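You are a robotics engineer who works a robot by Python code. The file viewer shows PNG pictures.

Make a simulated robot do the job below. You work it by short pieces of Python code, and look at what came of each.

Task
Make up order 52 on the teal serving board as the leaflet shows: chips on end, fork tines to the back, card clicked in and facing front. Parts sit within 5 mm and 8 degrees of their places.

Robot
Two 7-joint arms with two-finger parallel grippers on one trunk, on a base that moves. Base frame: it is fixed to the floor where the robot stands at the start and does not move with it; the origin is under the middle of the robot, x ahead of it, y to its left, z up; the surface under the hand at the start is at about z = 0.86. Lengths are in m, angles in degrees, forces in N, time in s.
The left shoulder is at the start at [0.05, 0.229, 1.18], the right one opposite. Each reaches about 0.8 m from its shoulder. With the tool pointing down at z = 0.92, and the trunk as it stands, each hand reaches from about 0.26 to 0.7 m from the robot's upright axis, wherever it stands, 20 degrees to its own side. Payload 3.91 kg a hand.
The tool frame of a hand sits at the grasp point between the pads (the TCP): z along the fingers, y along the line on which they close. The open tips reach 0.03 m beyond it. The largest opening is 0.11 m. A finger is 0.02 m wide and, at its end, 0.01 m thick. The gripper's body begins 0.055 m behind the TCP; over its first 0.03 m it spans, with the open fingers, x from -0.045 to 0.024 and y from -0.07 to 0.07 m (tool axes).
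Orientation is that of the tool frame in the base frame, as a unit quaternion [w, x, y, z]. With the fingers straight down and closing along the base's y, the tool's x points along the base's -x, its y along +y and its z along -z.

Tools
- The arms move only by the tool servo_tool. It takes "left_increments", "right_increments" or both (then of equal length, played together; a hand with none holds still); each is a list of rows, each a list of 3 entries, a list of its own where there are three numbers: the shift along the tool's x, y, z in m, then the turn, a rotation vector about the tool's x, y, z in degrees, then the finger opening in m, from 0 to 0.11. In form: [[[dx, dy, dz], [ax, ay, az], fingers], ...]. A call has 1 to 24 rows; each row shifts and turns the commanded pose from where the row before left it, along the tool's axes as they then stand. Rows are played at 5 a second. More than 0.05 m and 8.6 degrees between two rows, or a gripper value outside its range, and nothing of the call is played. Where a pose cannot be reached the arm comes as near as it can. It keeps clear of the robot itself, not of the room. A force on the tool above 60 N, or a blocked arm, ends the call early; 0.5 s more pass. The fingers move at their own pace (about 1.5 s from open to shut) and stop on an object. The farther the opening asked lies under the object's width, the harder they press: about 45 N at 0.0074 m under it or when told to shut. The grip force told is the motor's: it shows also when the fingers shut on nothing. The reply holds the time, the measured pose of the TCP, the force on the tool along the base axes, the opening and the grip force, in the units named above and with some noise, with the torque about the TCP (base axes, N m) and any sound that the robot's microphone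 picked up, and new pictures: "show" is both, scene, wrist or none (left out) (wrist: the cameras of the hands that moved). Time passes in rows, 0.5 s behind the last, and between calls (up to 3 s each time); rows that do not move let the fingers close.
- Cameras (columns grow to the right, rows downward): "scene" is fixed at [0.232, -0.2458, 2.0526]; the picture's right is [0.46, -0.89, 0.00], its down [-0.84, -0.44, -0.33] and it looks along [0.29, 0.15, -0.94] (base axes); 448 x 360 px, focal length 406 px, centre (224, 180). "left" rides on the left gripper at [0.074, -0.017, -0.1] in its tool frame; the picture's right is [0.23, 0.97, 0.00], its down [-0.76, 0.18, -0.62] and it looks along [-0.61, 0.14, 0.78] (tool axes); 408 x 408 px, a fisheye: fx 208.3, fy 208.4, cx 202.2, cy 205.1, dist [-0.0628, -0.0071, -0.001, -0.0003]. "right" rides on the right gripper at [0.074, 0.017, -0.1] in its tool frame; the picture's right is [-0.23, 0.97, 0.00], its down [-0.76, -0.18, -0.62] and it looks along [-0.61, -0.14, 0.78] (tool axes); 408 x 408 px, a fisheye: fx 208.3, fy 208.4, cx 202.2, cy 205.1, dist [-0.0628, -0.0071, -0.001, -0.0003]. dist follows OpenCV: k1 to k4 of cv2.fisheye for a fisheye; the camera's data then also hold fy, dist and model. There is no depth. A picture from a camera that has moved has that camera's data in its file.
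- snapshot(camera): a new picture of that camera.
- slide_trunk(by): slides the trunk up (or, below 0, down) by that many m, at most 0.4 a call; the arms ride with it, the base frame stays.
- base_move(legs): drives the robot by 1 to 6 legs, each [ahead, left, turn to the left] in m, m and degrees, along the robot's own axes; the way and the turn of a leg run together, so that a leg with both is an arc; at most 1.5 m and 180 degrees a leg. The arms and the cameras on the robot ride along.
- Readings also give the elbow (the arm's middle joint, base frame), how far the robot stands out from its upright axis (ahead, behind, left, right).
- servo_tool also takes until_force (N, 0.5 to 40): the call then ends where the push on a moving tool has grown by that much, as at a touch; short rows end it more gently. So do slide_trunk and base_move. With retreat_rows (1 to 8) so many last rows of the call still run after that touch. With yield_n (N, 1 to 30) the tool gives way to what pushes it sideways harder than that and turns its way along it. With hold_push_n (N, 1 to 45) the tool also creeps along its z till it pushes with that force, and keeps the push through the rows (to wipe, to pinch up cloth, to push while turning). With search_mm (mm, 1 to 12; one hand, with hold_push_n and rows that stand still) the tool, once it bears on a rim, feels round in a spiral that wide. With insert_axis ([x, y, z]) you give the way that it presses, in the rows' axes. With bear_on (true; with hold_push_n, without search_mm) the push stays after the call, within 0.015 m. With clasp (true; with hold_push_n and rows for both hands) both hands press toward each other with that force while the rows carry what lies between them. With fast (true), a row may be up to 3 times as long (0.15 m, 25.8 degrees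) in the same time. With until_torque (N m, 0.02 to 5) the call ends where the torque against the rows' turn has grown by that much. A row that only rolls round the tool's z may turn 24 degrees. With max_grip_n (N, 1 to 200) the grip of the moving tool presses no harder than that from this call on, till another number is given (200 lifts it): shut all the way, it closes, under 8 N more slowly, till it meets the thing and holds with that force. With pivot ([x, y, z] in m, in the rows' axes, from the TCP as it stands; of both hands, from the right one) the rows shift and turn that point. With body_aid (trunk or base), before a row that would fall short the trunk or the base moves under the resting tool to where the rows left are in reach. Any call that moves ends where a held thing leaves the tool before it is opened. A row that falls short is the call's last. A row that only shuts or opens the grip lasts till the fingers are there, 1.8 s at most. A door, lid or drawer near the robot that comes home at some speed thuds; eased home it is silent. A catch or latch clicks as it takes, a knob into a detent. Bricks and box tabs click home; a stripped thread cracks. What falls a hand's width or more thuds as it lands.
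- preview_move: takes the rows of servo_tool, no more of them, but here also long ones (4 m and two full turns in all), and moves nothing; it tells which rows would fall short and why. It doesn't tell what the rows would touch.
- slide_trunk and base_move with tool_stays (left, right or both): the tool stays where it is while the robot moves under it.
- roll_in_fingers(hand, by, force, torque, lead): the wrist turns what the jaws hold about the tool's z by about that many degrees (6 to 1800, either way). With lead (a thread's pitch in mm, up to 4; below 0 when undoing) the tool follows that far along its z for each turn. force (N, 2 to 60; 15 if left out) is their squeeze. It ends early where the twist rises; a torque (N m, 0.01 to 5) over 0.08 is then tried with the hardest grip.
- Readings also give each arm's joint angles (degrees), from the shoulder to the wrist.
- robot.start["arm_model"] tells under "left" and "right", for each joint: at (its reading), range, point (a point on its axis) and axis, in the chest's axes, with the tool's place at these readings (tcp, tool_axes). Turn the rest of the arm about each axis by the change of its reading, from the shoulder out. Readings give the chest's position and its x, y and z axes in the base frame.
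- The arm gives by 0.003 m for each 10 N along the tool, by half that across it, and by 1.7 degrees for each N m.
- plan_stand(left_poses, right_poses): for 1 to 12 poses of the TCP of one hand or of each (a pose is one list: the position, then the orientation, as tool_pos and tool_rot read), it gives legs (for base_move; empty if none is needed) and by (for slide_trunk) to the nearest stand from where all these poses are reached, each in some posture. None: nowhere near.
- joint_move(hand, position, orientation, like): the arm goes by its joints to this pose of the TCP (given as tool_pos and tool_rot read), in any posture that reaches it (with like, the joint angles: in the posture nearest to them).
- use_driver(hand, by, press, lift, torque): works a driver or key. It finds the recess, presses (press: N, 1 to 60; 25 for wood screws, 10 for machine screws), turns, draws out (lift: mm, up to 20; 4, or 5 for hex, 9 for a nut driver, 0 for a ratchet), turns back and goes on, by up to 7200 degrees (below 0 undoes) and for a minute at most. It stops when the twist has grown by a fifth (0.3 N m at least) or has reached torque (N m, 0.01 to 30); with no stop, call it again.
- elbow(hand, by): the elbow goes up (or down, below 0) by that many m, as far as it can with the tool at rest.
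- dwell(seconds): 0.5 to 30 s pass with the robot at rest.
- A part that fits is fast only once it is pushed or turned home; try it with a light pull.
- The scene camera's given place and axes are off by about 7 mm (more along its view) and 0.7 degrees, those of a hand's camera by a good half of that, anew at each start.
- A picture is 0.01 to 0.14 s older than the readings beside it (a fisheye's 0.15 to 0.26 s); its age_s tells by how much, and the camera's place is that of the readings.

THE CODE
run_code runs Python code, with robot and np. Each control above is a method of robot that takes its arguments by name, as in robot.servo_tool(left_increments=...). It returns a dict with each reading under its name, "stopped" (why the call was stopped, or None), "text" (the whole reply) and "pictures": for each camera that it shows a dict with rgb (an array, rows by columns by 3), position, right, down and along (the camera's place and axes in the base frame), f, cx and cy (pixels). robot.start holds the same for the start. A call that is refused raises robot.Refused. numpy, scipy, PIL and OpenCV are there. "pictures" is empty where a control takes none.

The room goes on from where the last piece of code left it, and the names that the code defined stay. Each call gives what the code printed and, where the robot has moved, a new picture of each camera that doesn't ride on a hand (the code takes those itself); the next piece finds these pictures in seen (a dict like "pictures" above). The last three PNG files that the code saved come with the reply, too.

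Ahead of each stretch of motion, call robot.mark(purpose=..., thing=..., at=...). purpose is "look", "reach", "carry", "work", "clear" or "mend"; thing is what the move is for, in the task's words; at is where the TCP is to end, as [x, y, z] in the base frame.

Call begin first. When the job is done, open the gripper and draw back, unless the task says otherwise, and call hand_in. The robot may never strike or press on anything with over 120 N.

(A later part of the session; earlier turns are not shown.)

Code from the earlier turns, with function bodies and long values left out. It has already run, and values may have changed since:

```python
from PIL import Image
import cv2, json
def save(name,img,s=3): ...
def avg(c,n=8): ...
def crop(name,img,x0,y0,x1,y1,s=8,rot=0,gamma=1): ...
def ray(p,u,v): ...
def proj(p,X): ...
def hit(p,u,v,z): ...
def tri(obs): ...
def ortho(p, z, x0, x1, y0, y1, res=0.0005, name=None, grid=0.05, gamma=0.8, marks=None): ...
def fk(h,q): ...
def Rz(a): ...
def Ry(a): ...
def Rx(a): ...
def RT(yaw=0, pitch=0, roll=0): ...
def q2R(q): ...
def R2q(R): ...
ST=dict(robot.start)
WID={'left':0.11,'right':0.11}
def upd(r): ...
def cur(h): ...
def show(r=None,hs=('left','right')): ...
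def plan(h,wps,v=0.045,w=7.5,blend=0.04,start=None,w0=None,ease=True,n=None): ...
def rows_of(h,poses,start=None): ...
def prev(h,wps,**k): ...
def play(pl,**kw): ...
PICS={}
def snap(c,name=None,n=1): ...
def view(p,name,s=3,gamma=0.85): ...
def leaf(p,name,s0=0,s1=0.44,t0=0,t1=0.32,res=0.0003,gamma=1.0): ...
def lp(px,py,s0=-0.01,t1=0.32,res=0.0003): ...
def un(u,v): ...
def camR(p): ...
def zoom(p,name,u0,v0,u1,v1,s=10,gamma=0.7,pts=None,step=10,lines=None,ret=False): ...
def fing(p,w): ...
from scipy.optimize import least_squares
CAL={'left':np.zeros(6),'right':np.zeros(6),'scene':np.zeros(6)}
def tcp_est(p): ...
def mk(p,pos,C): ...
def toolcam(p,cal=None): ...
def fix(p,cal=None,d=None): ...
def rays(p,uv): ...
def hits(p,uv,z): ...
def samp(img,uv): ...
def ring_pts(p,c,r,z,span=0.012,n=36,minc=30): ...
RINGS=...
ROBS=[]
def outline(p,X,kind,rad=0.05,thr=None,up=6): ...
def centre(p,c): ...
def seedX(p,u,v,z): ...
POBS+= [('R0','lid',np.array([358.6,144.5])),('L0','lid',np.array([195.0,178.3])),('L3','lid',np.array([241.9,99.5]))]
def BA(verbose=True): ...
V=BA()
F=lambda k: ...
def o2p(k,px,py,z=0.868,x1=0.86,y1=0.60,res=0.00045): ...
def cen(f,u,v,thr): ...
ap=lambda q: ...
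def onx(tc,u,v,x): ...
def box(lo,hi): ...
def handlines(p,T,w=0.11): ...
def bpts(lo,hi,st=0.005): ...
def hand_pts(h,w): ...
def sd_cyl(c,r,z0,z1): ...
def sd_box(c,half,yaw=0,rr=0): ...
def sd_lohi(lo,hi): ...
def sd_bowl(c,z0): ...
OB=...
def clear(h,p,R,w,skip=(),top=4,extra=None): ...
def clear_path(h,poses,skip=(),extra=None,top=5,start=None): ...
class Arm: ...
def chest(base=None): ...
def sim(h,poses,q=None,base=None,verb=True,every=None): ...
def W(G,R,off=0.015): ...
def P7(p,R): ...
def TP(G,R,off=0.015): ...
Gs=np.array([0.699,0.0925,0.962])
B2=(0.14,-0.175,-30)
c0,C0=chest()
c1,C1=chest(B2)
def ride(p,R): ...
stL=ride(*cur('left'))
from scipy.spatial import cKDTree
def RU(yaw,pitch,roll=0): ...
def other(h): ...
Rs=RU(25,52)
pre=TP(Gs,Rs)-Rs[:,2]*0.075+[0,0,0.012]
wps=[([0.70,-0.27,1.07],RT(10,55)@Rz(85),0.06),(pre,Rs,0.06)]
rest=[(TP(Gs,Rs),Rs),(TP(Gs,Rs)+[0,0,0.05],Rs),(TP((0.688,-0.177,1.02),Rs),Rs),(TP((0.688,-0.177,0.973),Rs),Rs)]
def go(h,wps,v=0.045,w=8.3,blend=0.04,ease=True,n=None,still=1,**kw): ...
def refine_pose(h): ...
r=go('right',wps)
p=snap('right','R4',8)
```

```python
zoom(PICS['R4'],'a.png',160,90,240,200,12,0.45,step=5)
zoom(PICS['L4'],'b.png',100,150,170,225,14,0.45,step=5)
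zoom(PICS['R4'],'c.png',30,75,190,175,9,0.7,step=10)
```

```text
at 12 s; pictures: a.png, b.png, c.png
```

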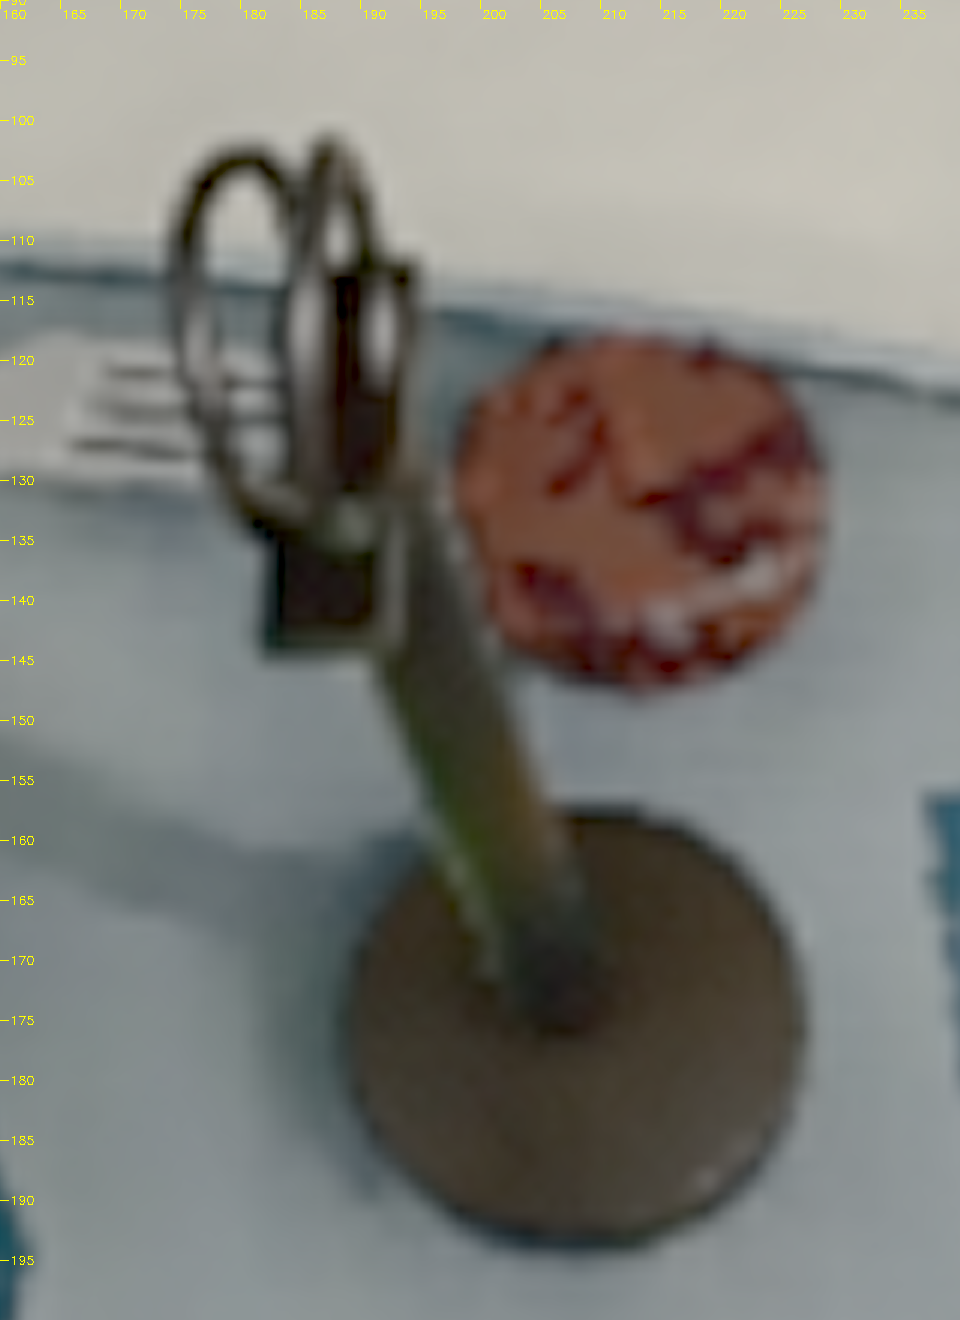

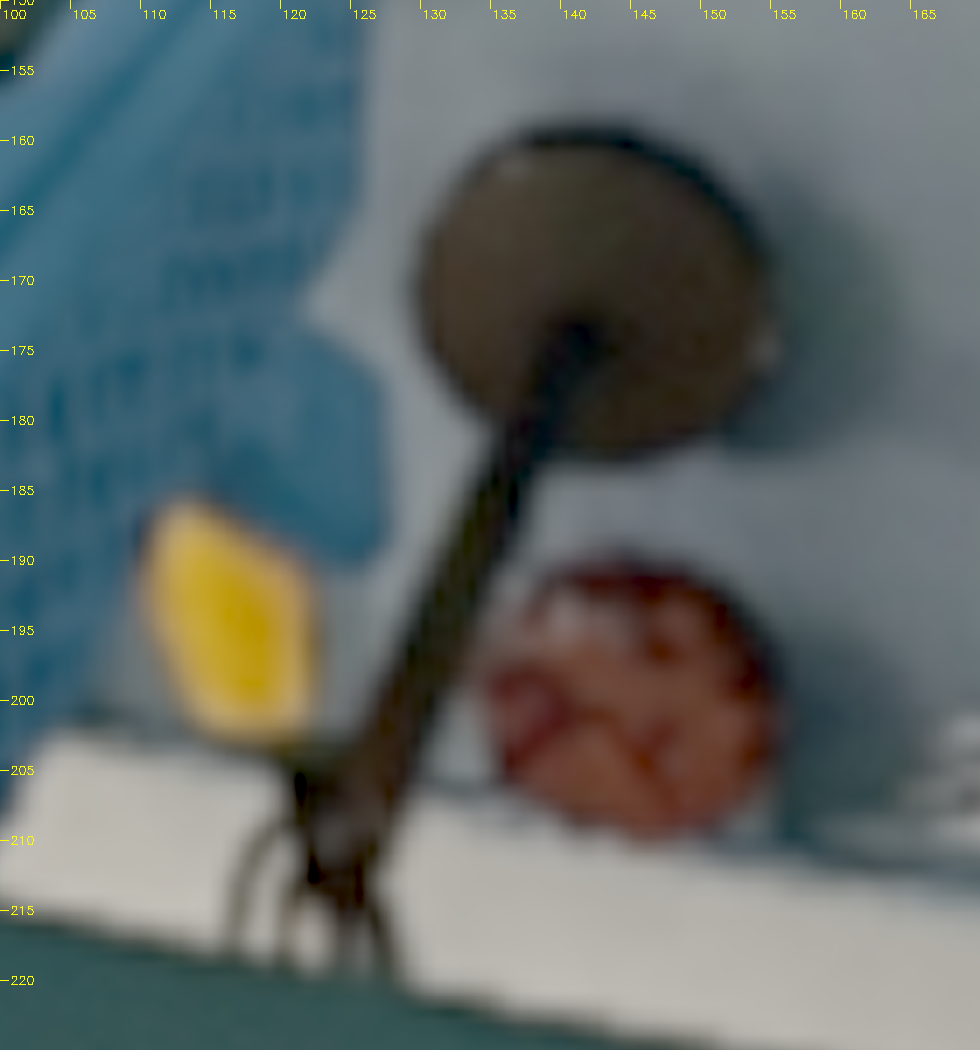

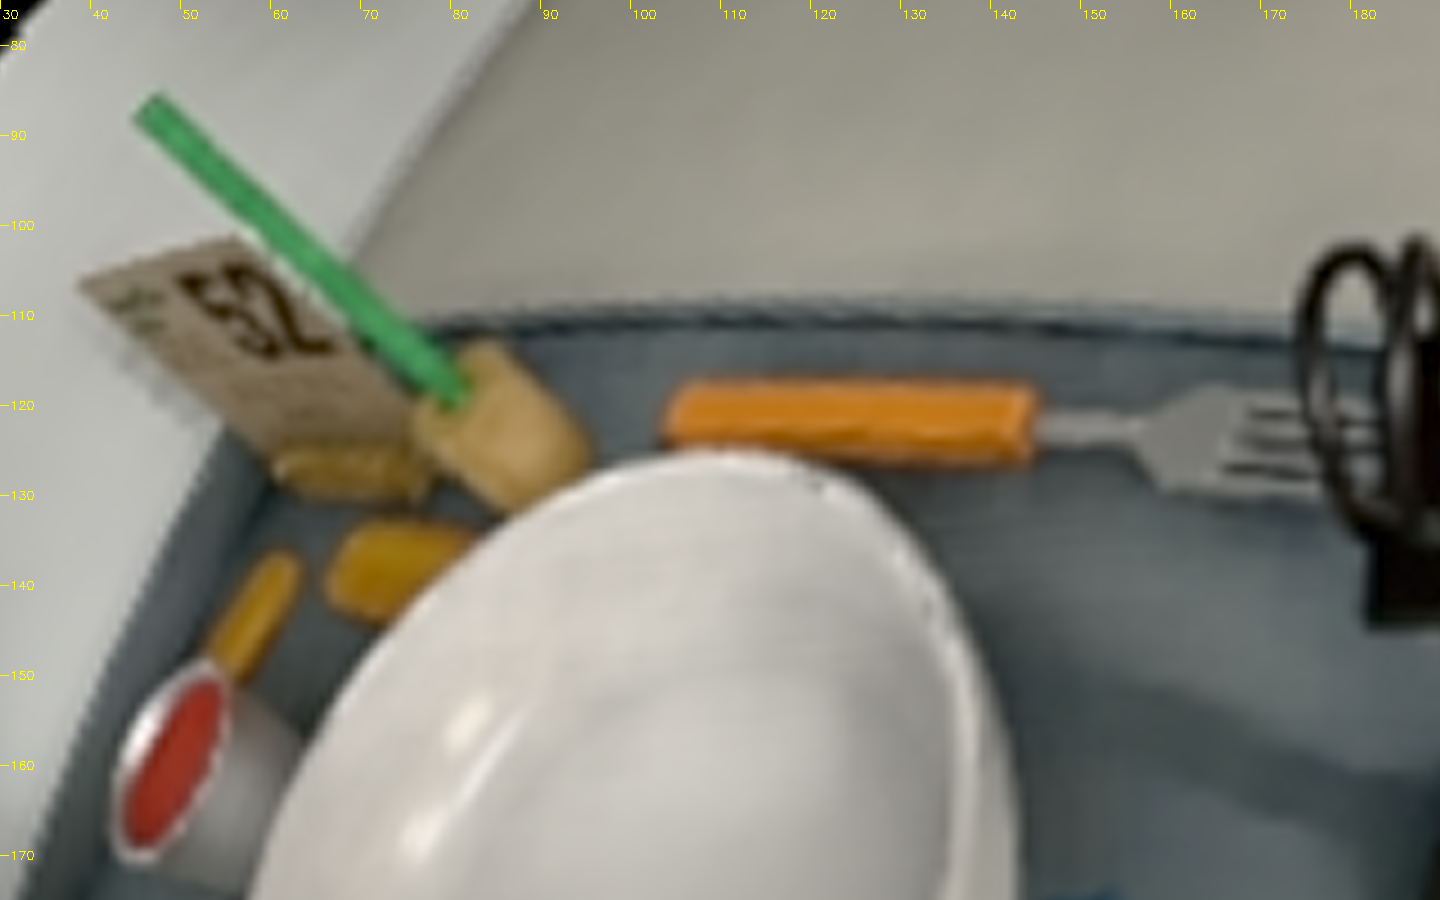

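```python
from scipy.spatial import ConvexHull
def gn(p,c):
    m=np.array(c)-p['position']; m/=np.linalg.norm(m); e1=np.cross(m,[0.3,0.5,0.1]); e1/=np.linalg.norm(e1); return np.array([e1,np.cross(m,e1),m])
def to_g(B,d): q=d@B.T; return q[:,:2]/q[:,2:]
def hull_g(p,B,P):
    q=to_g(B,P-p['position']); h=ConvexHull(q); return q[h.vertices],h.equations
def g2uv(p,B,q): return proj(p,p['position']+np.concatenate([q,np.ones(q.shape[:-1]+(1,))],-1)@B)
def hull_line(p,P,n=90):
    B=gn(p,P.mean(0)); v,_=hull_g(p,B,P); v=np.vstack([v,v[:1]]); s=np.r_[0,np.cumsum(np.linalg.norm(np.diff(v,axis=0),axis=1))]; t=np.linspace(0,s[-1],n)
    return g2uv(p,B,np.c_[np.interp(t,s,v[:,0]),np.interp(t,s,v[:,1])])
FEAT={'or':(1,0,-1),'gr':(0,1,-1),'dark':(-.33,-.33,-.33),'lite':(.33,.33,.33),'red':(1,-1,0),'R':(1,0,0),'B':(0,0,1),'green':(-.5,1,-.5),'notteal':(1,-1,0)}
def edges(p,P,kind,span=4,n=60,ming=6,mask=None):
    B=gn(p,P.mean(0)); v,_=hull_g(p,B,P); v=np.vstack([v,v[:1]]); s=np.r_[0,np.cumsum(np.linalg.norm(np.diff(v,axis=0),axis=1))]; t=(np.arange(n)+.5)/n*s[-1]
    at=lambda t:np.c_[np.interp(t%s[-1],s,v[:,0]),np.interp(t%s[-1],s,v[:,1])]
    q=at(t); tg=at(t+s[-1]/80)-at(t-s[-1]/80); nr=np.c_[tg[:,1],-tg[:,0]]; nr/=np.linalg.norm(nr,axis=1)[:,None]
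    k=np.arange(-span,span+.01,0.25); Q=q[:,None,:]+nr[:,None,:]*k[None,:,None]/p['f']; uv=g2uv(p,B,Q)
    rgb=np.asarray(p['rgb'],float)
    if kind=='any': G=np.sqrt(sum(np.gradient(samp(rgb[...,c],uv),0.25,axis=1)**2 for c in range(3))/3)
    else: G=-np.gradient(samp(rgb@np.array(FEAT[kind] if isinstance(kind,str) else kind),uv),0.25,axis=1)
    j=G.argmax(1); i=np.arange(n); ok=(G[i,j]>ming)&(j>0)&(j<len(k)-1); j=np.clip(j,1,len(k)-2)
    dn=G[i,j-1]-2*G[i,j]+G[i,j+1]; dj=np.where(dn<0,0.5*(G[i,j-1]-G[i,j+1])/np.where(dn<0,dn,-1),0)
    U=g2uv(p,B,q+nr*((k[j]+0.25*dj)/p['f'])[:,None])
    ok&=(U.min(1)>1)&(U[:,0]<rgb.shape[1]-2)&(U[:,1]<rgb.shape[0]-2)
    if p['cam']!='scene': ok&=~handmask(p,U)
    if mask is not None: ok&=mask(p,U)
    return U[ok]
def handmask(p,U,pad=1.5):
    tc=toolcam(p); d=rays(tc,U); o=tc['position']; w=p['width']; m=np.hypot(U[:,0]-202.2,U[:,1]-205.1)>205
    e=pad*0.0006
    for lo,hi in [((-.024,-.055,-.11),(.024+e/3,.055,-.055+e/3)),((-.0097-e,w/2+0.0005-e,-.056),(.0097+e,w/2+.0100+e,.03+e)),((-.0097-e,-w/2-.0100-e,-.056),(.0097+e,-w/2-0.0005+e,.03+e)),((-.0097-e,w/2+0.0005-e,-.056),(.0097+e,w/2+.014+e,.002+e)),((-.0097-e,-w/2-.014-e,-.056),(.0097+e,-w/2-0.0005+e,.002+e))]:
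        t0=(np.array(lo)-o)/d; t1=(np.array(hi)-o)/d; m|=(np.minimum(t0,t1).max(1)<np.maximum(t0,t1).min(1))&(np.maximum(t0,t1).min(1)>0)
    return m
def fitc(model,x0,sig,obs,spans=(5,3,2),verb=True,png=None,size=600):
    """obs: list of (picture, kind[,mask]); model(x)-> points, or list of point sets with obs kind a list"""
    x=np.array(x0,float); x0=x.copy(); sig=np.array(sig,float)
    for sp in spans:
        P=model(x); E=[edges(o[0],P,o[1],sp,mask=o[2] if len(o)>2 else None) for o in obs]; Bs=[gn(o[0],P.mean(0)) for o in obs]; Q=[to_g(B,rays(o[0],e)) if len(e) else np.zeros((0,2)) for o,B,e in zip(obs,Bs,E)]
        def res(z):
            P=model(x0+z*sig); out=[]
            for o,B,q in zip(obs,Bs,Q):
                _,eq=hull_g(o[0],B,P); out.append((q@eq[:,:2].T+eq[:,2]).max(1)*o[0]['f']/0.6)
            return np.concatenate(out+[z])
        s=least_squares(res,(x-x0)/sig,loss='cauchy',f_scale=1.0,diff_step=None); x=x0+s.x*sig
    sd=np.sqrt(np.diag(np.linalg.pinv(s.jac.T@s.jac)))*sig
    if verb: print('fit',x,'sd',sd,'n',[len(e) for e in E],'med px %.2f'%(np.median(np.abs(s.fun))*0.6))
    if png:
        ims=[]
        for o,e in zip(obs,E):
            l=hull_line(o[0],model(x)); c=(l.max(0)+l.min(0))/2; h=(l.max(0)-l.min(0)).max()/2+7
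            ims.append(cv2.resize(zoom(o[0],None,c[0]-h,c[1]-h,c[0]+h,c[1]+h,size/2/h,0.6,pts=e,lines=[l],ret=True),(size,size)))
        Image.fromarray(np.hstack(ims)).save(png)
    return x
AN=np.linspace(0,2*np.pi,48,endpoint=False)
def rev(c,prof): return np.vstack([np.c_[c[0]+r*np.cos(AN),c[1]+r*np.sin(AN),np.full(48,z)] for r,z in prof])
xs=fitc(lambda x:rev(x,[(x[2],x[3]),(x[2],x[3]+x[4])]),[0.699,0.0925,0.028,0.861,0.008],[.005,.005,.002,.003,.004],[(F('R4'),'dark'),(F('L4'),'dark'),(F('S1'),'dark')],png='a.png',size=480)
r4=F('R4')
print('pole foot',tri([(r4,206.3,172),(F('L4'),141.5,174)]),'cap',tri([(r4,188.8,127),(F('L4'),123.7,209.5)]))
for z in (0.995,1.0):
    a=hit(r4,186.6,142.5,z); b=hit(r4,190.8,112.3,z); print(a,b,(a+b)/2,np.linalg.norm(a-b),np.degrees(np.arctan2(*(b-a)[1::-1])))
    a=hit(r4,182,144.5,z); b=hit(r4,187.2,112.3,z); print('  left edge',np.degrees(np.arctan2(*(b-a)[1::-1])))
```

```text
fit [0.7012 0.092  0.0275 0.8718 0.0098] sd [0.0005 0.0003 0.0004 0.0012 0.0017] n [13, 47, 58] med px 0.12
pole foot (array([0.6953, 0.0958, 0.8976]), array([0.001, 0.001])) cap (array([0.6952, 0.0929, 1.0055]), array([0.0021, 0.0021]))
[0.6871 0.0954 0.995 ] [0.721  0.1028 0.995 ] [0.704  0.0991 0.995 ] 0.034642222566114204 12.258955913595175
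  left edge 11.668300907981425
[0.6847 0.0933 1.    ] [0.7174 0.1004 1.    ] [0.7011 0.0968 1.    ] 0.03352890101351017 12.25895591359524
  left edge 11.668300907981468
at 12 s; pictures: a.png
```

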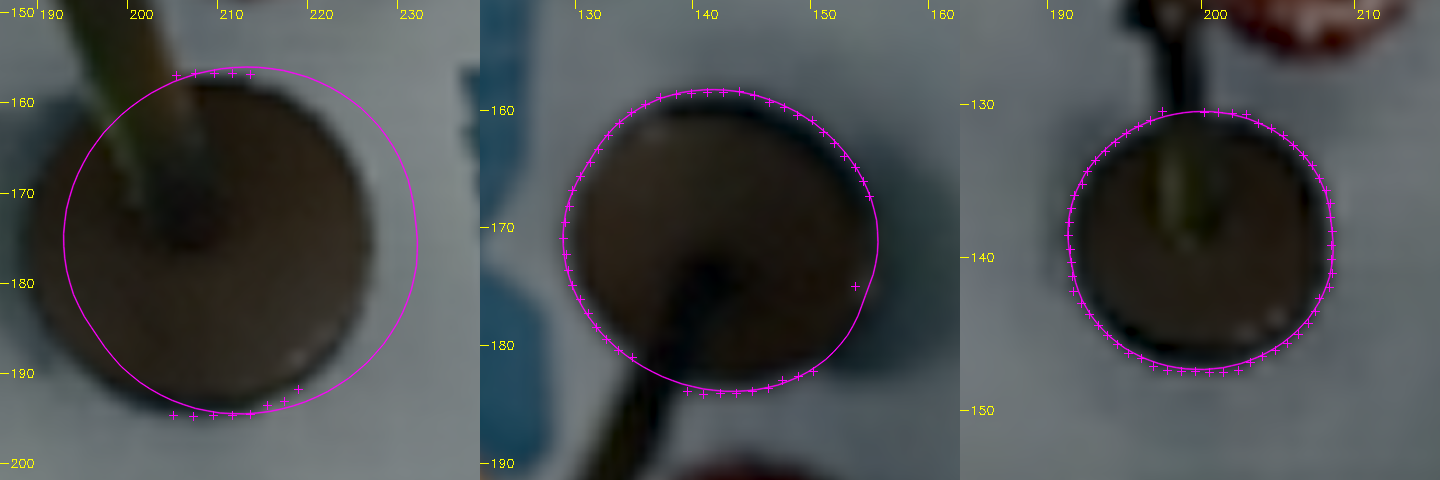

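```python
r=upd(robot.dwell(seconds=0.5)); show(r,['right'])
p=snap('right','R5',8); print(p['position'],PICS['R4']['position'],p['along'],PICS['R4']['along'],p['right'],PICS['R4']['right'])
for k in('R4','R5'):
    o=ring_pts(F(k),RINGS['stand'][:2],RINGS['stand'][2],0.8754); print(k,o[1:],RINGS['stand'])
    fitc(lambda x:rev(x,[(0.0275,0.865),(0.0275,0.875)]),[0.699,0.098],[.005,.005],[(F(k),'dark')])
```

```text
t 12.9 stopped None base [0.1324, -0.0276, -0.1] chest [0.1316, -0.0305, 1.1797]
  right [0.6325 0.0609 1.0305] z [ 0.712  0.335 -0.617] y [ 0.427 -0.904  0.002] w 0.06 g 0.2 F [-0.5, -0.3, 0.4] T [0.0, 0.01, 0.01] 
    q [63.8, 8.3, -69.8, 103.9, -157.2, 82.0, 56.2] elb [0.4604, -0.2867, 1.0512]
   left_mean force [0.05, -0.22, -0.13]
   right_mean force [-0.3, -0.37, -0.03]
[0.61   0.0305 1.1487] [0.6101 0.0307 1.1486] [ 0.1586  0.2335 -0.9594] [ 0.1575  0.2347 -0.9593] [ 0.2918 -0.9394 -0.1804] [ 0.2894 -0.9397 -0.1824]
R4 (array([ 0.6834, -0.1675]), np.float64(0.03156917496959102), np.float64(0.0003116255406667791)) (np.float64(0.6880930923843612), np.float64(-0.17659065005081653), np.float64(0.03192394224880249))
fit [0.7006 0.0994] sd [0.0003 0.0003] n [53] med px 0.41
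R5 (array([ 0.6876, -0.1765]), np.float64(0.0322951254453096), np.float64(0.0003437375680544354)) (np.float64(0.6880930923843612), np.float64(-0.17659065005081653), np.float64(0.03192394224880249))
fit [0.7022 0.0937] sd [0.0003 0.0003] n [54] med px 0.41
at 13 s; pictures: scene
```

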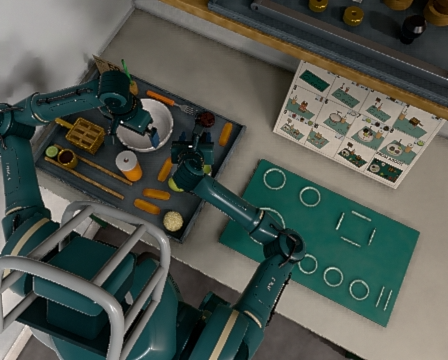

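```python
ROBS=[o for o in ROBS if o[0]!='R1']
def addring(k,names,z=None):
    for nm in names:
        o=ring_pts(F(k),RINGS[nm][:2],RINGS[nm][2],z or float(V['zr'][0]),span=0.008)
        if o: print(k,nm,len(o[0]),(o[1]-RINGS[nm][:2])*1000,round(o[2],4),round(o[3],4)); ROBS.append((k,nm,o[0]))
addring('R5',['stand','cup'])
p=F('R5'); ims=[]
for k,nm,X,kind,thr in [('R5','patty',(0.77,0.1044,0.875),'red',14),('S1','patty',(0.77,0.1044,0.875),'red',10),('L3','patty',(0.77,0.1044,0.875),'red',10)]:
    c=outline(F(k),np.array(X),kind,0.04,thr); uv=centre(F(k),c); POBS.append((k,nm,uv)); ims.append(zoom(F(k),None,uv[0]-22,uv[1]-22,uv[0]+22,uv[1]+22,10,lines=[c],ret=True))
POBS=[o for o in POBS if not(o[0]=='S1' and o[1]=='patty')]
ims.append(zoom(p,None,35,250,79,294,10,ret=True))
Image.fromarray(np.hstack([cv2.resize(i,(380,380)) for i in ims])).save('b.png')
V=BA()
xs=fitc(lambda x:rev(x,[(x[2],x[3]),(x[2],x[3]+x[4])]),[0.701,0.0925,0.028,0.863,0.008],[.005,.005,.002,.003,.004],[(F('R5'),'dark'),(F('L4'),'dark'),(F('S1'),'dark')],png='c.png',size=480)
zoom(PICS['R5'],'a.png',160,90,240,200,12,0.45,step=5)
```

```text
R5 stand 36 [-0.4882  0.1156] 0.0323 0.0003
R5 cup 17 [-0.3828 -0.4425] 0.029 0.0004
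cost 24.2018302128803 1001
cleft [-0.0059  0.0004  0.0024 -0.0024 -0.0118 -0.0015] +- [0.0007 0.0003 0.0012 0.0016 0.0025 0.0016]
cright [ 0.0007  0.0035  0.0005 -0.001  -0.0046  0.0003] +- [0.0007 0.0004 0.0012 0.0016 0.0022 0.0017]
cscene [ 0.0024  0.0007 -0.0001  0.011  -0.0082 -0.0044] +- [0.005  0.0056 0.0037 0.0044 0.0043 0.002 ]
dL0 [ 0.0002 -0.      0.0002 -0.0001 -0.0002  0.0002] +- [0.0005 0.0005 0.0006 0.0011 0.0011 0.0011]
dL3 [-0.0004  0.0003 -0.0001  0.0003  0.0002 -0.0004] +- [0.0005 0.0005 0.0005 0.0011 0.0011 0.0011]
dR0 [ 0.0001 -0.     -0.0001 -0.0002 -0.     -0.    ] +- [0.0005 0.0006 0.0005 0.0011 0.0011 0.0011]
dR5 [ 0.0001 -0.0002 -0.0001 -0.0001 -0.      0.0001] +- [0.0006 0.0006 0.0006 0.0012 0.0012 0.0012]
rbowl [ 0.5404 -0.2171  0.0541] +- [0.001  0.0011 0.0003]
rcup [ 0.6855 -0.2973  0.0289] +- [0.0013 0.0015 0.0003]
rp1 [ 0.4954 -0.3723  0.0251] +- [0.001  0.0017 0.0002]
rp2 [ 0.4955 -0.4505  0.0249] +- [0.0011 0.002  0.0003]
rp3 [ 0.4956 -0.5289  0.0252] +- [0.0013 0.0024 0.0003]
rstand [ 0.6884 -0.1771  0.0321] +- [0.0012 0.001  0.0002]
zr [0.8732] +- [0.0022]
pcA [0.4318 0.1315 0.8646] +- [0.0009 0.0006 0.0024]
pcB [0.4794 0.126  0.8645] +- [0.0009 0.0006 0.0025]
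pcC [0.5617 0.1404 0.8674] +- [0.0012 0.0006 0.0026]
pcD [0.7595 0.0307 0.8653] +- [0.0031 0.0014 0.0045]
pegg [0.536  0.084  0.8691] +- [0.0011 0.0007 0.0026]
plid [0.5057 0.2229 0.968 ] +- [0.0009 0.0007 0.0021]
ppatty [0.7712 0.1041 0.8824] +- [0.0018 0.0009 0.0027]
hand [ 0.0093  0.0298  0.0554  0.0231  0.025  -0.0625  0.0457 -0.0257 -0.0268 -0.0238 -0.0234] +- [0.0002 0.0007 0.0005 0.0006 0.0003 0.0011 0.0006 0.0009 0.0009 0.0009 0.0009]
{'S0stand': 0.1, 'S0cup': 0.1, 'S0bowl': 0.2, 'S0p1': 0.1, 'S0p2': 0.1, 'S0p3': 0.1, 'S1stand': 0.2, 'S1bowl': 0.2, 'S1p1': 0.1, 'S3stand': 0.2, 'S3cup': 0.1, 'S3bowl': 0.2, 'S3p1': 0.2, 'S3p2': 0.1, 'R0stand': 0.2, 'R0cup': 0.2, 'R0bowl': 0.2, 'R0p1': 0.2, 'R0p2': 0.2, 'R0p3': 0.2, 'L0stand': 0.1, 'L0cup': 0.1, 'L0bowl': 0.1, 'L3stand': 0.2, 'L3cup': 0.1, 'L3bowl': 0.2, 'R5stand': 0.2, 'R5cup': 0.2, 'S1cA': 0.1, 'S1cB': 0.3, 'S1cC': 0.3, 'S1cD': 0.0, 'S1egg': 0.2, 'R0cA': 0.3, 'R0cB': 0.5, 'R0cC': 0.3, 'R0cD': 0.0, 'R0egg': 0.1, 'L0cA': 0.4, 'L0cB': 0.3, 'L0cC': 0.6, 'L3cA': 0.4, 'L3cB': 0.5, 'L3cC': 0.3, 'L3egg': 0.1, 'S1lid': 0.1, 'R0lid': 0.7, 'L0lid': 0.3, 'L3lid': 0.4, 'R5patty': 0.2, 'L3patty': 0.2, 'handright': 0.6, 'handleft': 0.4, 'prior': 0.5, 'pcleft': 1.0, 'pcright': 0.5, 'pcscene': 0.5, 'pdL0': 0.2, 'pdL3': 0.4, 'pdR0': 0.1, 'pdR5': 0.2}
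fit [0.7008 0.0925 0.0275 0.8713 0.0101] sd [0.0003 0.0002 0.0003 0.001  0.0014] n [54, 47, 58] med px 0.21
at 13 s; pictures: b.png, c.png, a.png
```

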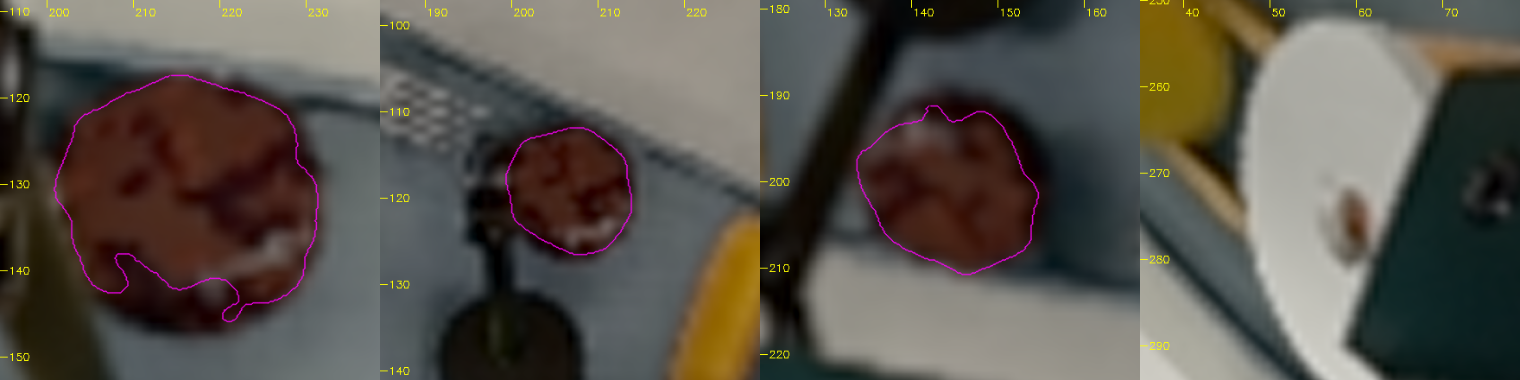

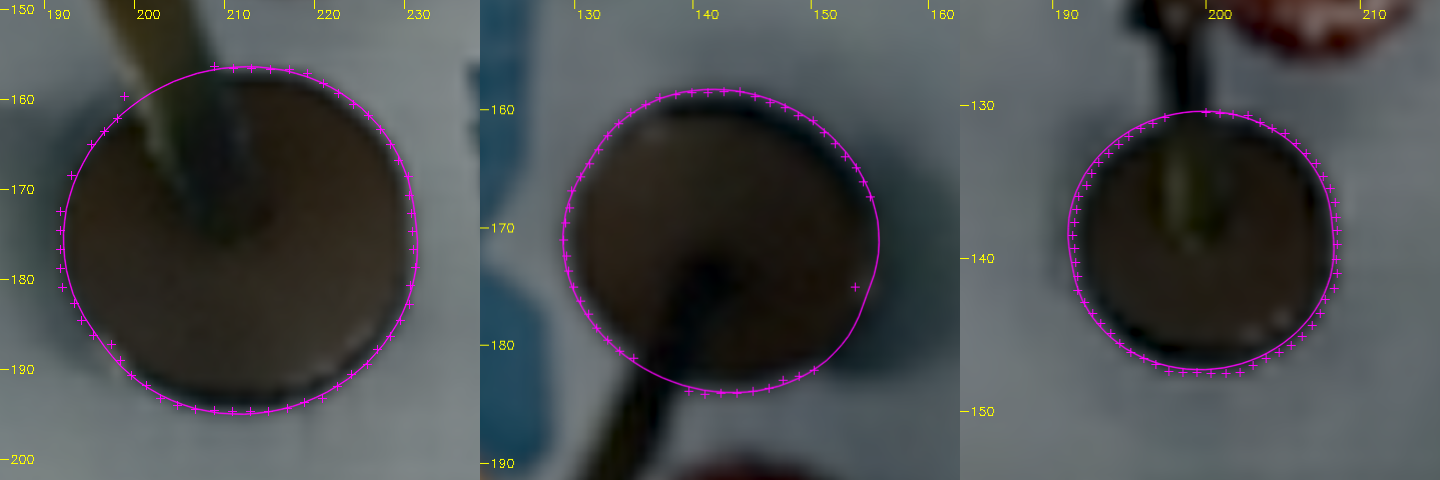

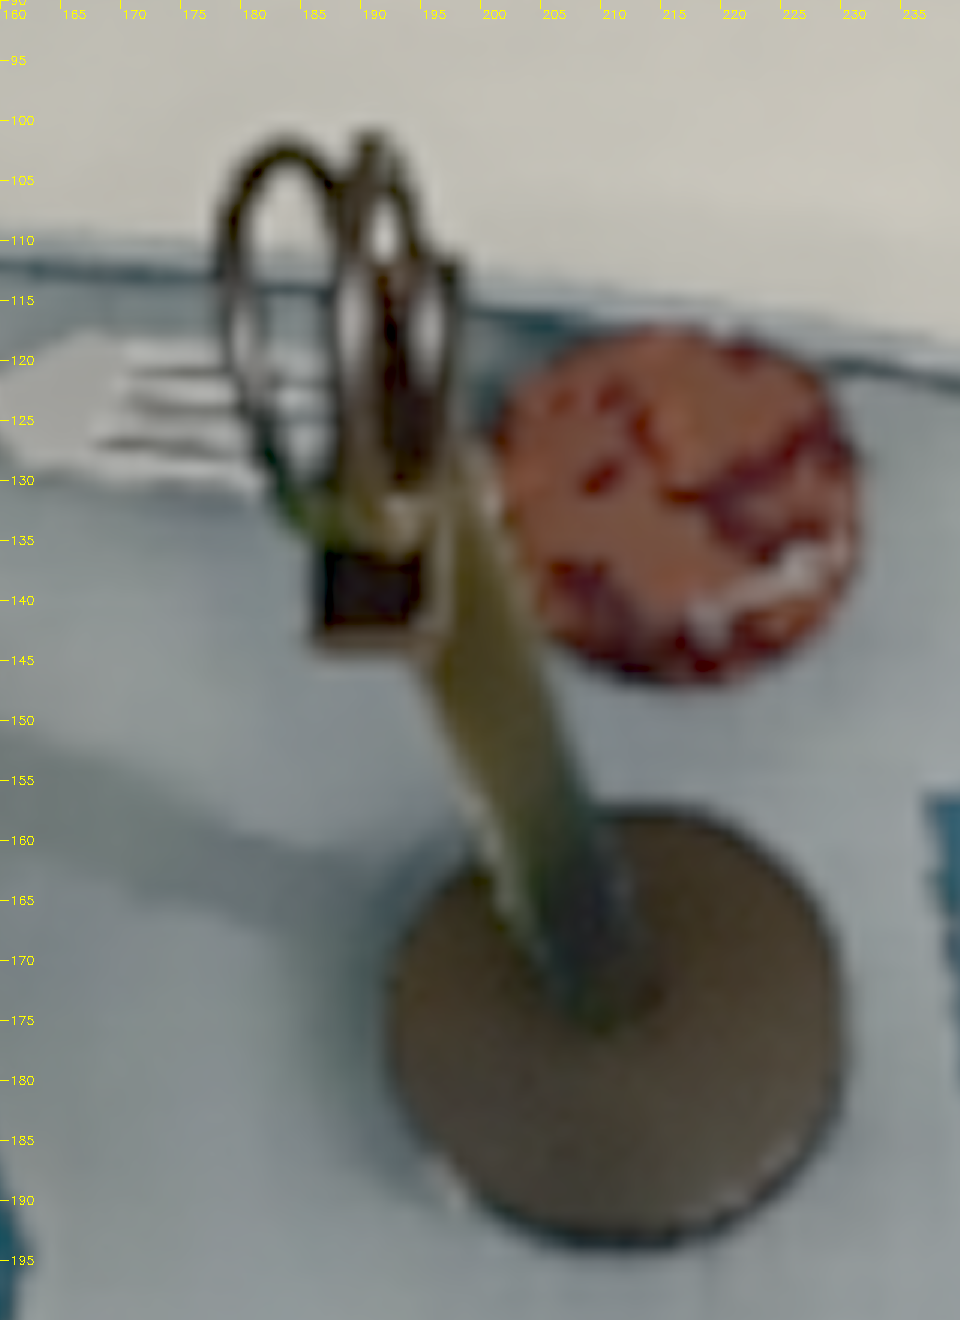

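```python
POBS=[o for o in POBS if o[1]!='patty']; V=BA(False); print(CAL, V['zr'], RINGS)
r5=F('R5')
for z in (0.995,1.0,1.005):
    a=hit(r5,190.5,142.5,z); b=hit(r5,194.6,112,z); print((a+b)/2,np.linalg.norm(a-b),np.degrees(np.arctan2(*(b-a)[1::-1])))
ZT=0.859
Gs=np.array([0.7005,0.0925,0.955]); Rs=RU(11,52)
refine_pose('right')
wps=[(TP(Gs,Rs)-Rs[:,2]*0.035,Rs,0.04),(TP(Gs,Rs),Rs,0.035)]
Rp=RU(90,52); Gp=np.array([*RINGS['stand'][:2],0.967])
rest=[(TP(Gs,Rs)+[0,0,0.055],Rs),(TP(Gp,Rp)+[0,0,0.035],Rp),(TP(Gp,Rp),Rp)]
prev('right',wps+rest); sim('right',plan('right',wps+rest),every=4); print(clear_path('right',plan('right',wps)))
```

```text
{'left': array([-0.006 ,  0.0004,  0.0024, -0.0025, -0.011 , -0.0016]), 'right': array([ 0.0006,  0.0036,  0.0006, -0.0009, -0.004 ,  0.0005]), 'scene': array([ 0.0023,  0.0006,  0.0005,  0.0109, -0.0081, -0.0044])} [0.8727] {'stand': (np.float64(0.6885565152110252), np.float64(-0.1773032970230909), np.float64(0.03212995355637936)), 'cup': (np.float64(0.685607838273145), np.float64(-0.2976404718119798), np.float64(0.028964051874476347)), 'bowl': (np.float64(0.5404711504938765), np.float64(-0.21733198003712953), np.float64(0.054104134387143475)), 'p1': (np.float64(0.4953992642016933), np.float64(-0.37272680680576076), np.float64(0.025075871276165566)), 'p2': (np.float64(0.49545010832783326), np.float64(-0.4510016647188052), np.float64(0.024897519072988733)), 'p3': (np.float64(0.4955603240702675), np.float64(-0.5294418057248618), np.float64(0.025210677235920093))}
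[0.7049 0.095  0.995 ] 0.03474971520841843 12.082208581594557
[0.7019 0.0928 1.    ] 0.03362621944063696 12.08220858159457
[0.6989 0.0906 1.005 ] 0.032502723672855824 12.082208581594532
17 rows; every row is in reach
0 [  67.    7.  -75.  100. -158.   81.   63.] 0.0003 [ 0.47 -0.28  1.06] 0.422
4 [  86.    3.  -94.   86. -145.   70.   81.] 0.0001 [ 0.49 -0.25  1.16] 0.473
8 [  92.   31. -100.  100. -125.   36.   45.] 0.0 [ 0.46 -0.4   1.18] 0.422
12 [ 84.  45. -90.  88. -59.  43. -47.] 0.0 [ 0.41 -0.46  1.16] 0.467
16 [ 76.  43. -83.  71. -48.  65. -77.] 0.0 [ 0.41 -0.46  1.13] 0.52
right err 0.0003 margin 6 dmax 0.520 q [ 76.  43. -83.  71. -48.  65. -77.] elbow [ 0.41 -0.46  1.13]
[(5.6, 'b:otherarm', 4), (8.8, 'f:stand', 2), (21.7, 'b:stand', 4), (54.7, 'b:green', 4), (60.1, 'f:otherarm', 0)]
at 13 s; pictures: scene
```

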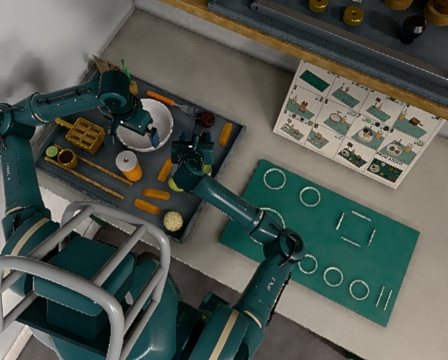

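```python
Gs=np.array([0.701,0.0925,0.955]); Rs=RU(26,52)
wps=[(TP(Gs,Rs)-Rs[:,2]*0.035,Rs,0.04),(TP(Gs,Rs),Rs,0.035)]
Rp=RU(104,52)
rest=[(TP(Gs,Rs)+[0,-0.003,0.055],Rs),(TP(Gp,Rp)+[0,0,0.035],Rp),(TP(Gp,Rp),Rp)]
rr=prev('right',wps+rest); cl=clear_path('right',plan('right',wps+rest),skip=['stand']); print(cl)
if 'every row' in rr['text'] and min(c[0] for c in cl if 'otherarm' in c[1])>20:
    r=go('right',wps,v=0.03,still=0); upd(robot.dwell(seconds=0.5)); show(r,['right'])
    p=snap('right','R6',6); zoom(p,'a.png',100,60,300,260,6,0.5)
    t,R=F('R6')['T']; print(t+R[:,2]*0.015, Gs)
```

```text
17 rows; every row is in reach
[(22.9, 'b:stand', 2), (30.3, 'b:otherarm', 0), (63.1, 'f:otherarm', 0), (69.1, 'b:green', 2), (73.5, 'f:bowl', 2)]
t 14.7 stopped None base [0.1324, -0.0276, -0.1] chest [0.1316, -0.0305, 1.1797]
  right [0.6905 0.0872 0.9634] z [ 0.709  0.342 -0.616] y [ 0.437 -0.9    0.003] w 0.0343 g 0.1 F [0.2, 0.2, 0.3] T [-0.01, -0.04, -0.02] 
    q [61.1, 3.2, -72.8, 84.4, -160.6, 66.2, 53.0] elb [0.4546, -0.2583, 1.0339]
   right joints allow a turn about the tool's z of [120.0, -300.0]
[0.7016 0.0922 0.9547] [0.701  0.0925 0.955 ]
at 15 s; pictures: scene, a.png
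```

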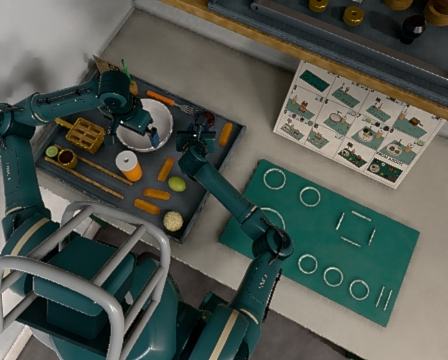

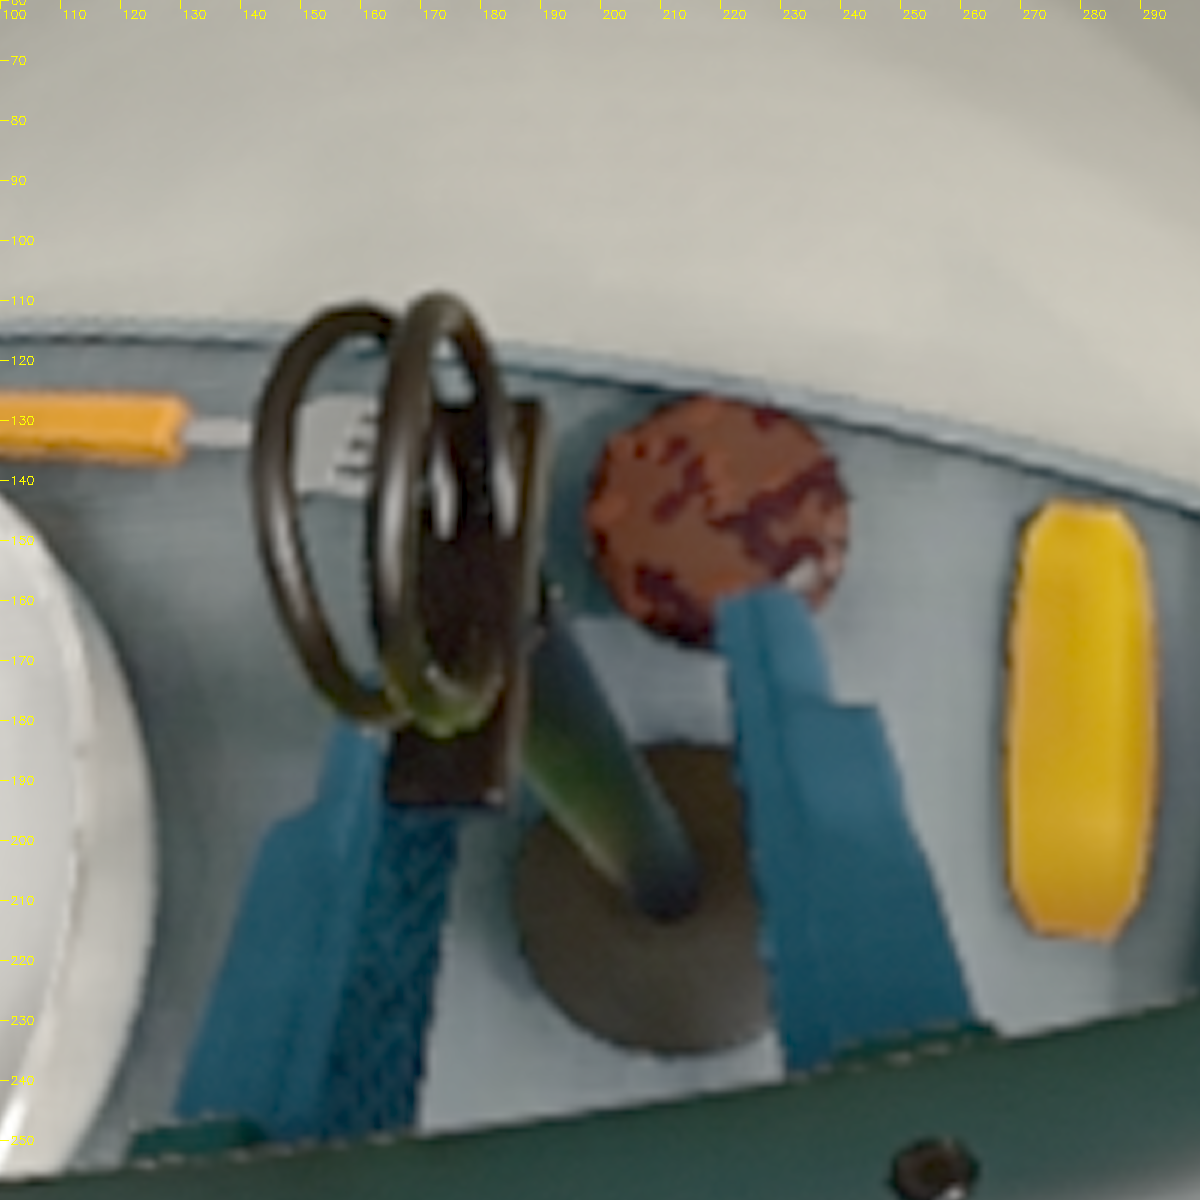

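```python
CL={'R6':[[(160,113.5),(150.5,120),(145.5,135),(146,150),(150,166),(157,176),(163,179),(173.7,143)],[(173,111.5),(167,125),(165,145),(165.5,165),(169,177),(174,180.5),(181,175),(184.2,160),(184.2,143),(182,125),(178,114)]],
    'R5':[[(183.7,103),(180.3,108),(179.2,116),(180,124),(183,132),(190,118)],[(190.7,102),(188.9,110),(188.5,120),(189.5,130),(193,135),(195.8,128),(195.8,117),(194.3,108)]]}
def clipring(x,s):
    cx,cy,yaw,r_,zc,g,lean=x; a=np.linspace(0,2*np.pi,400); R=Rz(yaw)
    return np.c_[r_*np.cos(a),s*(g+lean*r_*np.sin(a)),r_*np.sin(a)]@R.T+[cx,cy,zc]
def resc(x):
    o=[]
    for k in CL:
        for s,pts in zip((1,-1),CL[k]):
            uv=proj(F(k),clipring(x,s)); o+=[np.linalg.norm(uv-q,axis=1).min() for q in pts]
    return np.r_[o,(x[0]-0.7008)/0.001,(x[1]-0.0925)/0.001]
s=least_squares(resc,[0.701,0.0925,12,0.015,1.017,0.003,0.0],x_scale=[.001,.001,2,.001,.001,.001,.05]); print(s.x,np.round(s.fun,1)); XC=s.x
r6=F('R6')
for z in(1.0,1.002,1.004):
    c=[hit(r6,*q,z) for q in[(164.3,194),(184,194.3),(190,126.5)]]; print(z,np.linalg.norm(c[0]-c[1]),np.linalg.norm(c[1]-c[2]),(c[0]+c[2])/2,np.degrees(np.arctan2(*(c[2]-c[1])[1::-1])))
cD=outline(r6,np.array([0.759,0.031,0.866]),'or',0.06)
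def grip(h,w=0.0,force=30,**kw):
    r=upd(robot.servo_tool(**{h+'_increments':[[[0,0,0],[0,0,0],float(w)]]},max_grip_n=force,**kw)); WID[h]=w; return r
r=grip('right',0.0,30); show(r,['right'])
p=snap('right','R7',4); zoom(p,'a.png',100,60,300,260,5,0.5,lines=[proj(F('R7'),clipring(XC,s)) for s in(1,-1)])
```

```text
[ 0.7026  0.0934 12.9541  0.0145  1.0112  0.0031  0.0386] [0.1 0.1 0.6 0.2 0.8 1.9 0.8 0.1 0.5 0.9 1.  0.4 1.1 0.4 1.3 0.9 0.  0.2 0.1 0.2 0.4 0.9 0.9 0.3 0.3 0.8 0.5 0.8 1.  0.  0.  0.3 0.8 1.8 0.9]
1.0 0.009182390489566745 0.03503922511921259 [0.7023 0.0926 1.    ] 14.528191464101274
1.002 0.008963379540139774 0.03420349786831193 [0.7015 0.0917 1.002 ] 14.52819146410123
1.004 0.008744368590712866 0.03336777061741115 [0.7008 0.0908 1.004 ] 14.52819146410123
t 16.1 stopped None base [0.1324, -0.0276, -0.1] chest [0.1316, -0.0306, 1.1797]
  right [0.6905 0.0871 0.9634] z [ 0.709  0.342 -0.616] y [ 0.437 -0.9    0.003] w 0.0113 g 26.8 F [0.7, -0.7, 0.7] T [0.02, 0.02, 0.01] 
    q [61.1, 3.2, -72.8, 84.4, -160.6, 66.2, 53.0] elb [0.4546, -0.2583, 1.0339]
   left_mean force [-0.07, -0.04, -0.13]
   right_mean force [-0.04, 0.06, -0.15]
   right joints allow a turn about the tool's z of [120.0, -300.0]
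at 16 s; pictures: scene, a.png
```

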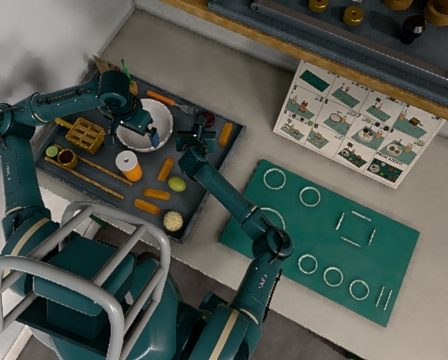

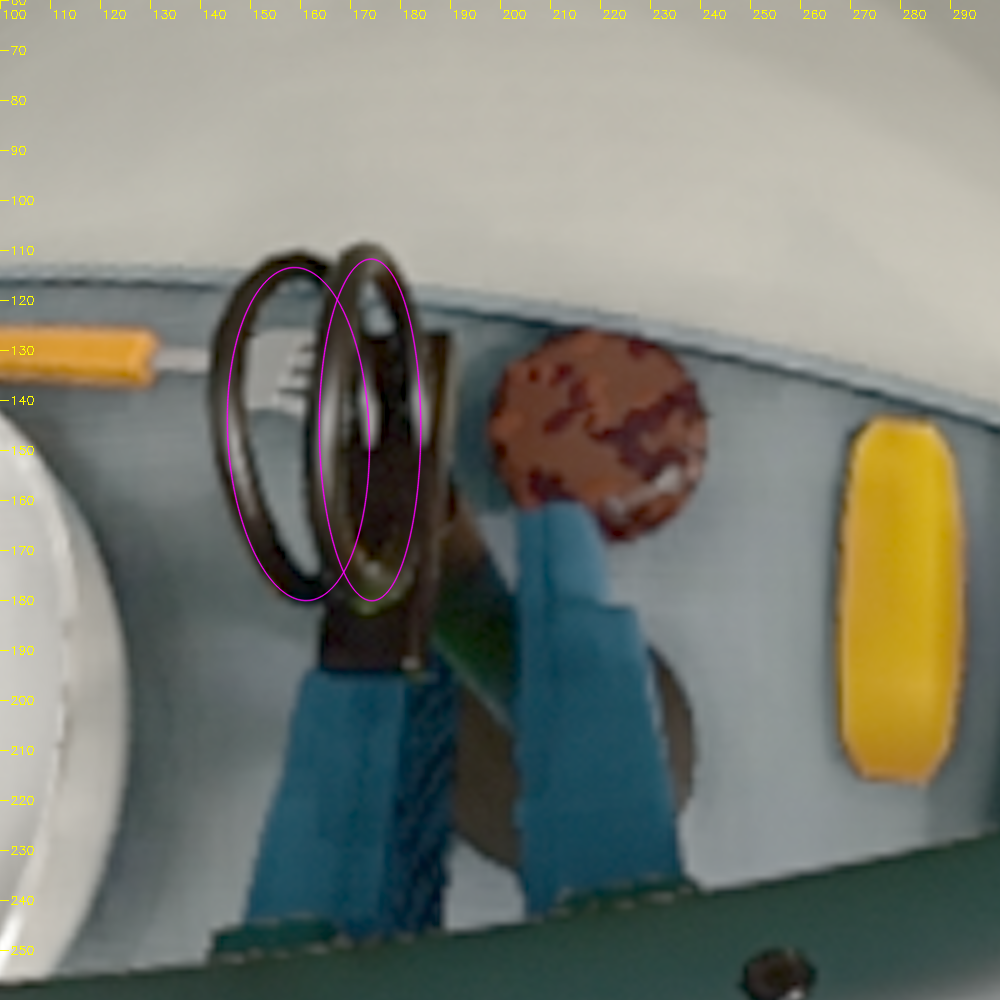

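```python
HELD={}
def attach(h,c,yaw=0,T=None):
    t,R=T if T is not None else cur(h); HELD[h]=(R.T@(np.array(c,float)-t),R.T@Rz(yaw))
def toolfor(h,c,yaw=0,Ro=None):
    o,Q=HELD[h]; R=(Rz(yaw) if Ro is None else Ro)@Q.T; return np.array(c,float)-R@o,R
def objpose(h,T=None):
    t,R=T if T is not None else cur(h); o,Q=HELD[h]; return t+R@o,R@Q
def settle(): return upd(robot.dwell(seconds=0.5))
refine_pose('right'); attach('right',(0.7013,0.0927,ZT),13.2)
cS=np.array([*RINGS['stand'][:2],0.870])
robot.mark(purpose='carry',thing='card stand',at=toolfor('right',cS,90)[0].tolist())
p0,R0_=cur('right')
wps=[(p0+[0,-0.002,0.06],R0_),toolfor('right',cS+[0,0.02,0.05],88),toolfor('right',cS+[0,0,0.012],90)]
del OB['stand']
ex=(rev((0,0),[(0.028,0),(0.028,0.02)])@HELD['right'][1].T+HELD['right'][0])
ps=plan('right',wps); print(clear_path('right',ps[1:],extra=ex,start=ps[0][:2],top=8)); rr=prev('right',wps)
if 'every row' in rr['text']:
    r=go('right',wps,still=0,max_grip_n=30); r=settle(); show(r,['right'])
    p=snap('right','R8',6); l=snap('left','L8',6); S=snap('scene','S8',6)
    c,Q=objpose('right',F('R8')['T']); print(c,cS)
    ims=[]
    for k,hh in[('R8',70),('L8',25),('S8',25)]:
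        q=F(k); u,v=proj(q,c); ims.append(zoom(q,None,u-hh,v-hh,u+hh,v+hh,250/hh,0.6,lines=[proj(q,rev(RINGS['stand'],[(0.032,0.8727)])),proj(q,rev(c,[(0.0275,c[2]+0.017)]))],ret=True))
    Image.fromarray(np.hstack([cv2.resize(i,(500,500)) for i in ims])).save('a.png')
    zoom(p,'b.png',0,0,408,300,3.6,0.6,step=20)
```

```text
[(10.0, 'x:board', 12), (17.3, 'x:patty', 0), (24.0, 'x:counter', 12), (30.0, 'x:trayfloor', 0), (34.0, 'x:chipD', 0), (37.3, 'x:trayR', 3), (39.0, 'x:green', 3), (41.6, 'b:otherarm', 0)]
14 rows; every row is in reach
t 19.6 stopped None base [0.1324, -0.0276, -0.1] chest [0.1318, -0.0306, 1.1796]
  right [ 0.6919 -0.1878  0.9876] z [-0.172  0.77  -0.615] y [ 0.976  0.217 -0.002] w 0.0113 g 26.8 F [0.1, 0.1, -2.2] T [-0.03, -0.01, 0.0] 
    q [66.4, 32.2, -55.9, 58.0, -66.2, 89.3, -81.6] elb [0.4301, -0.4126, 1.0817]
   left_mean force [0.35, -0.2, -0.2]
   right_mean force [-0.03, 0.09, -2.63]
[ 0.688  -0.1769  0.882 ] [ 0.6886 -0.1773  0.87  ]
at 20 s; pictures: scene, a.png, b.png
```

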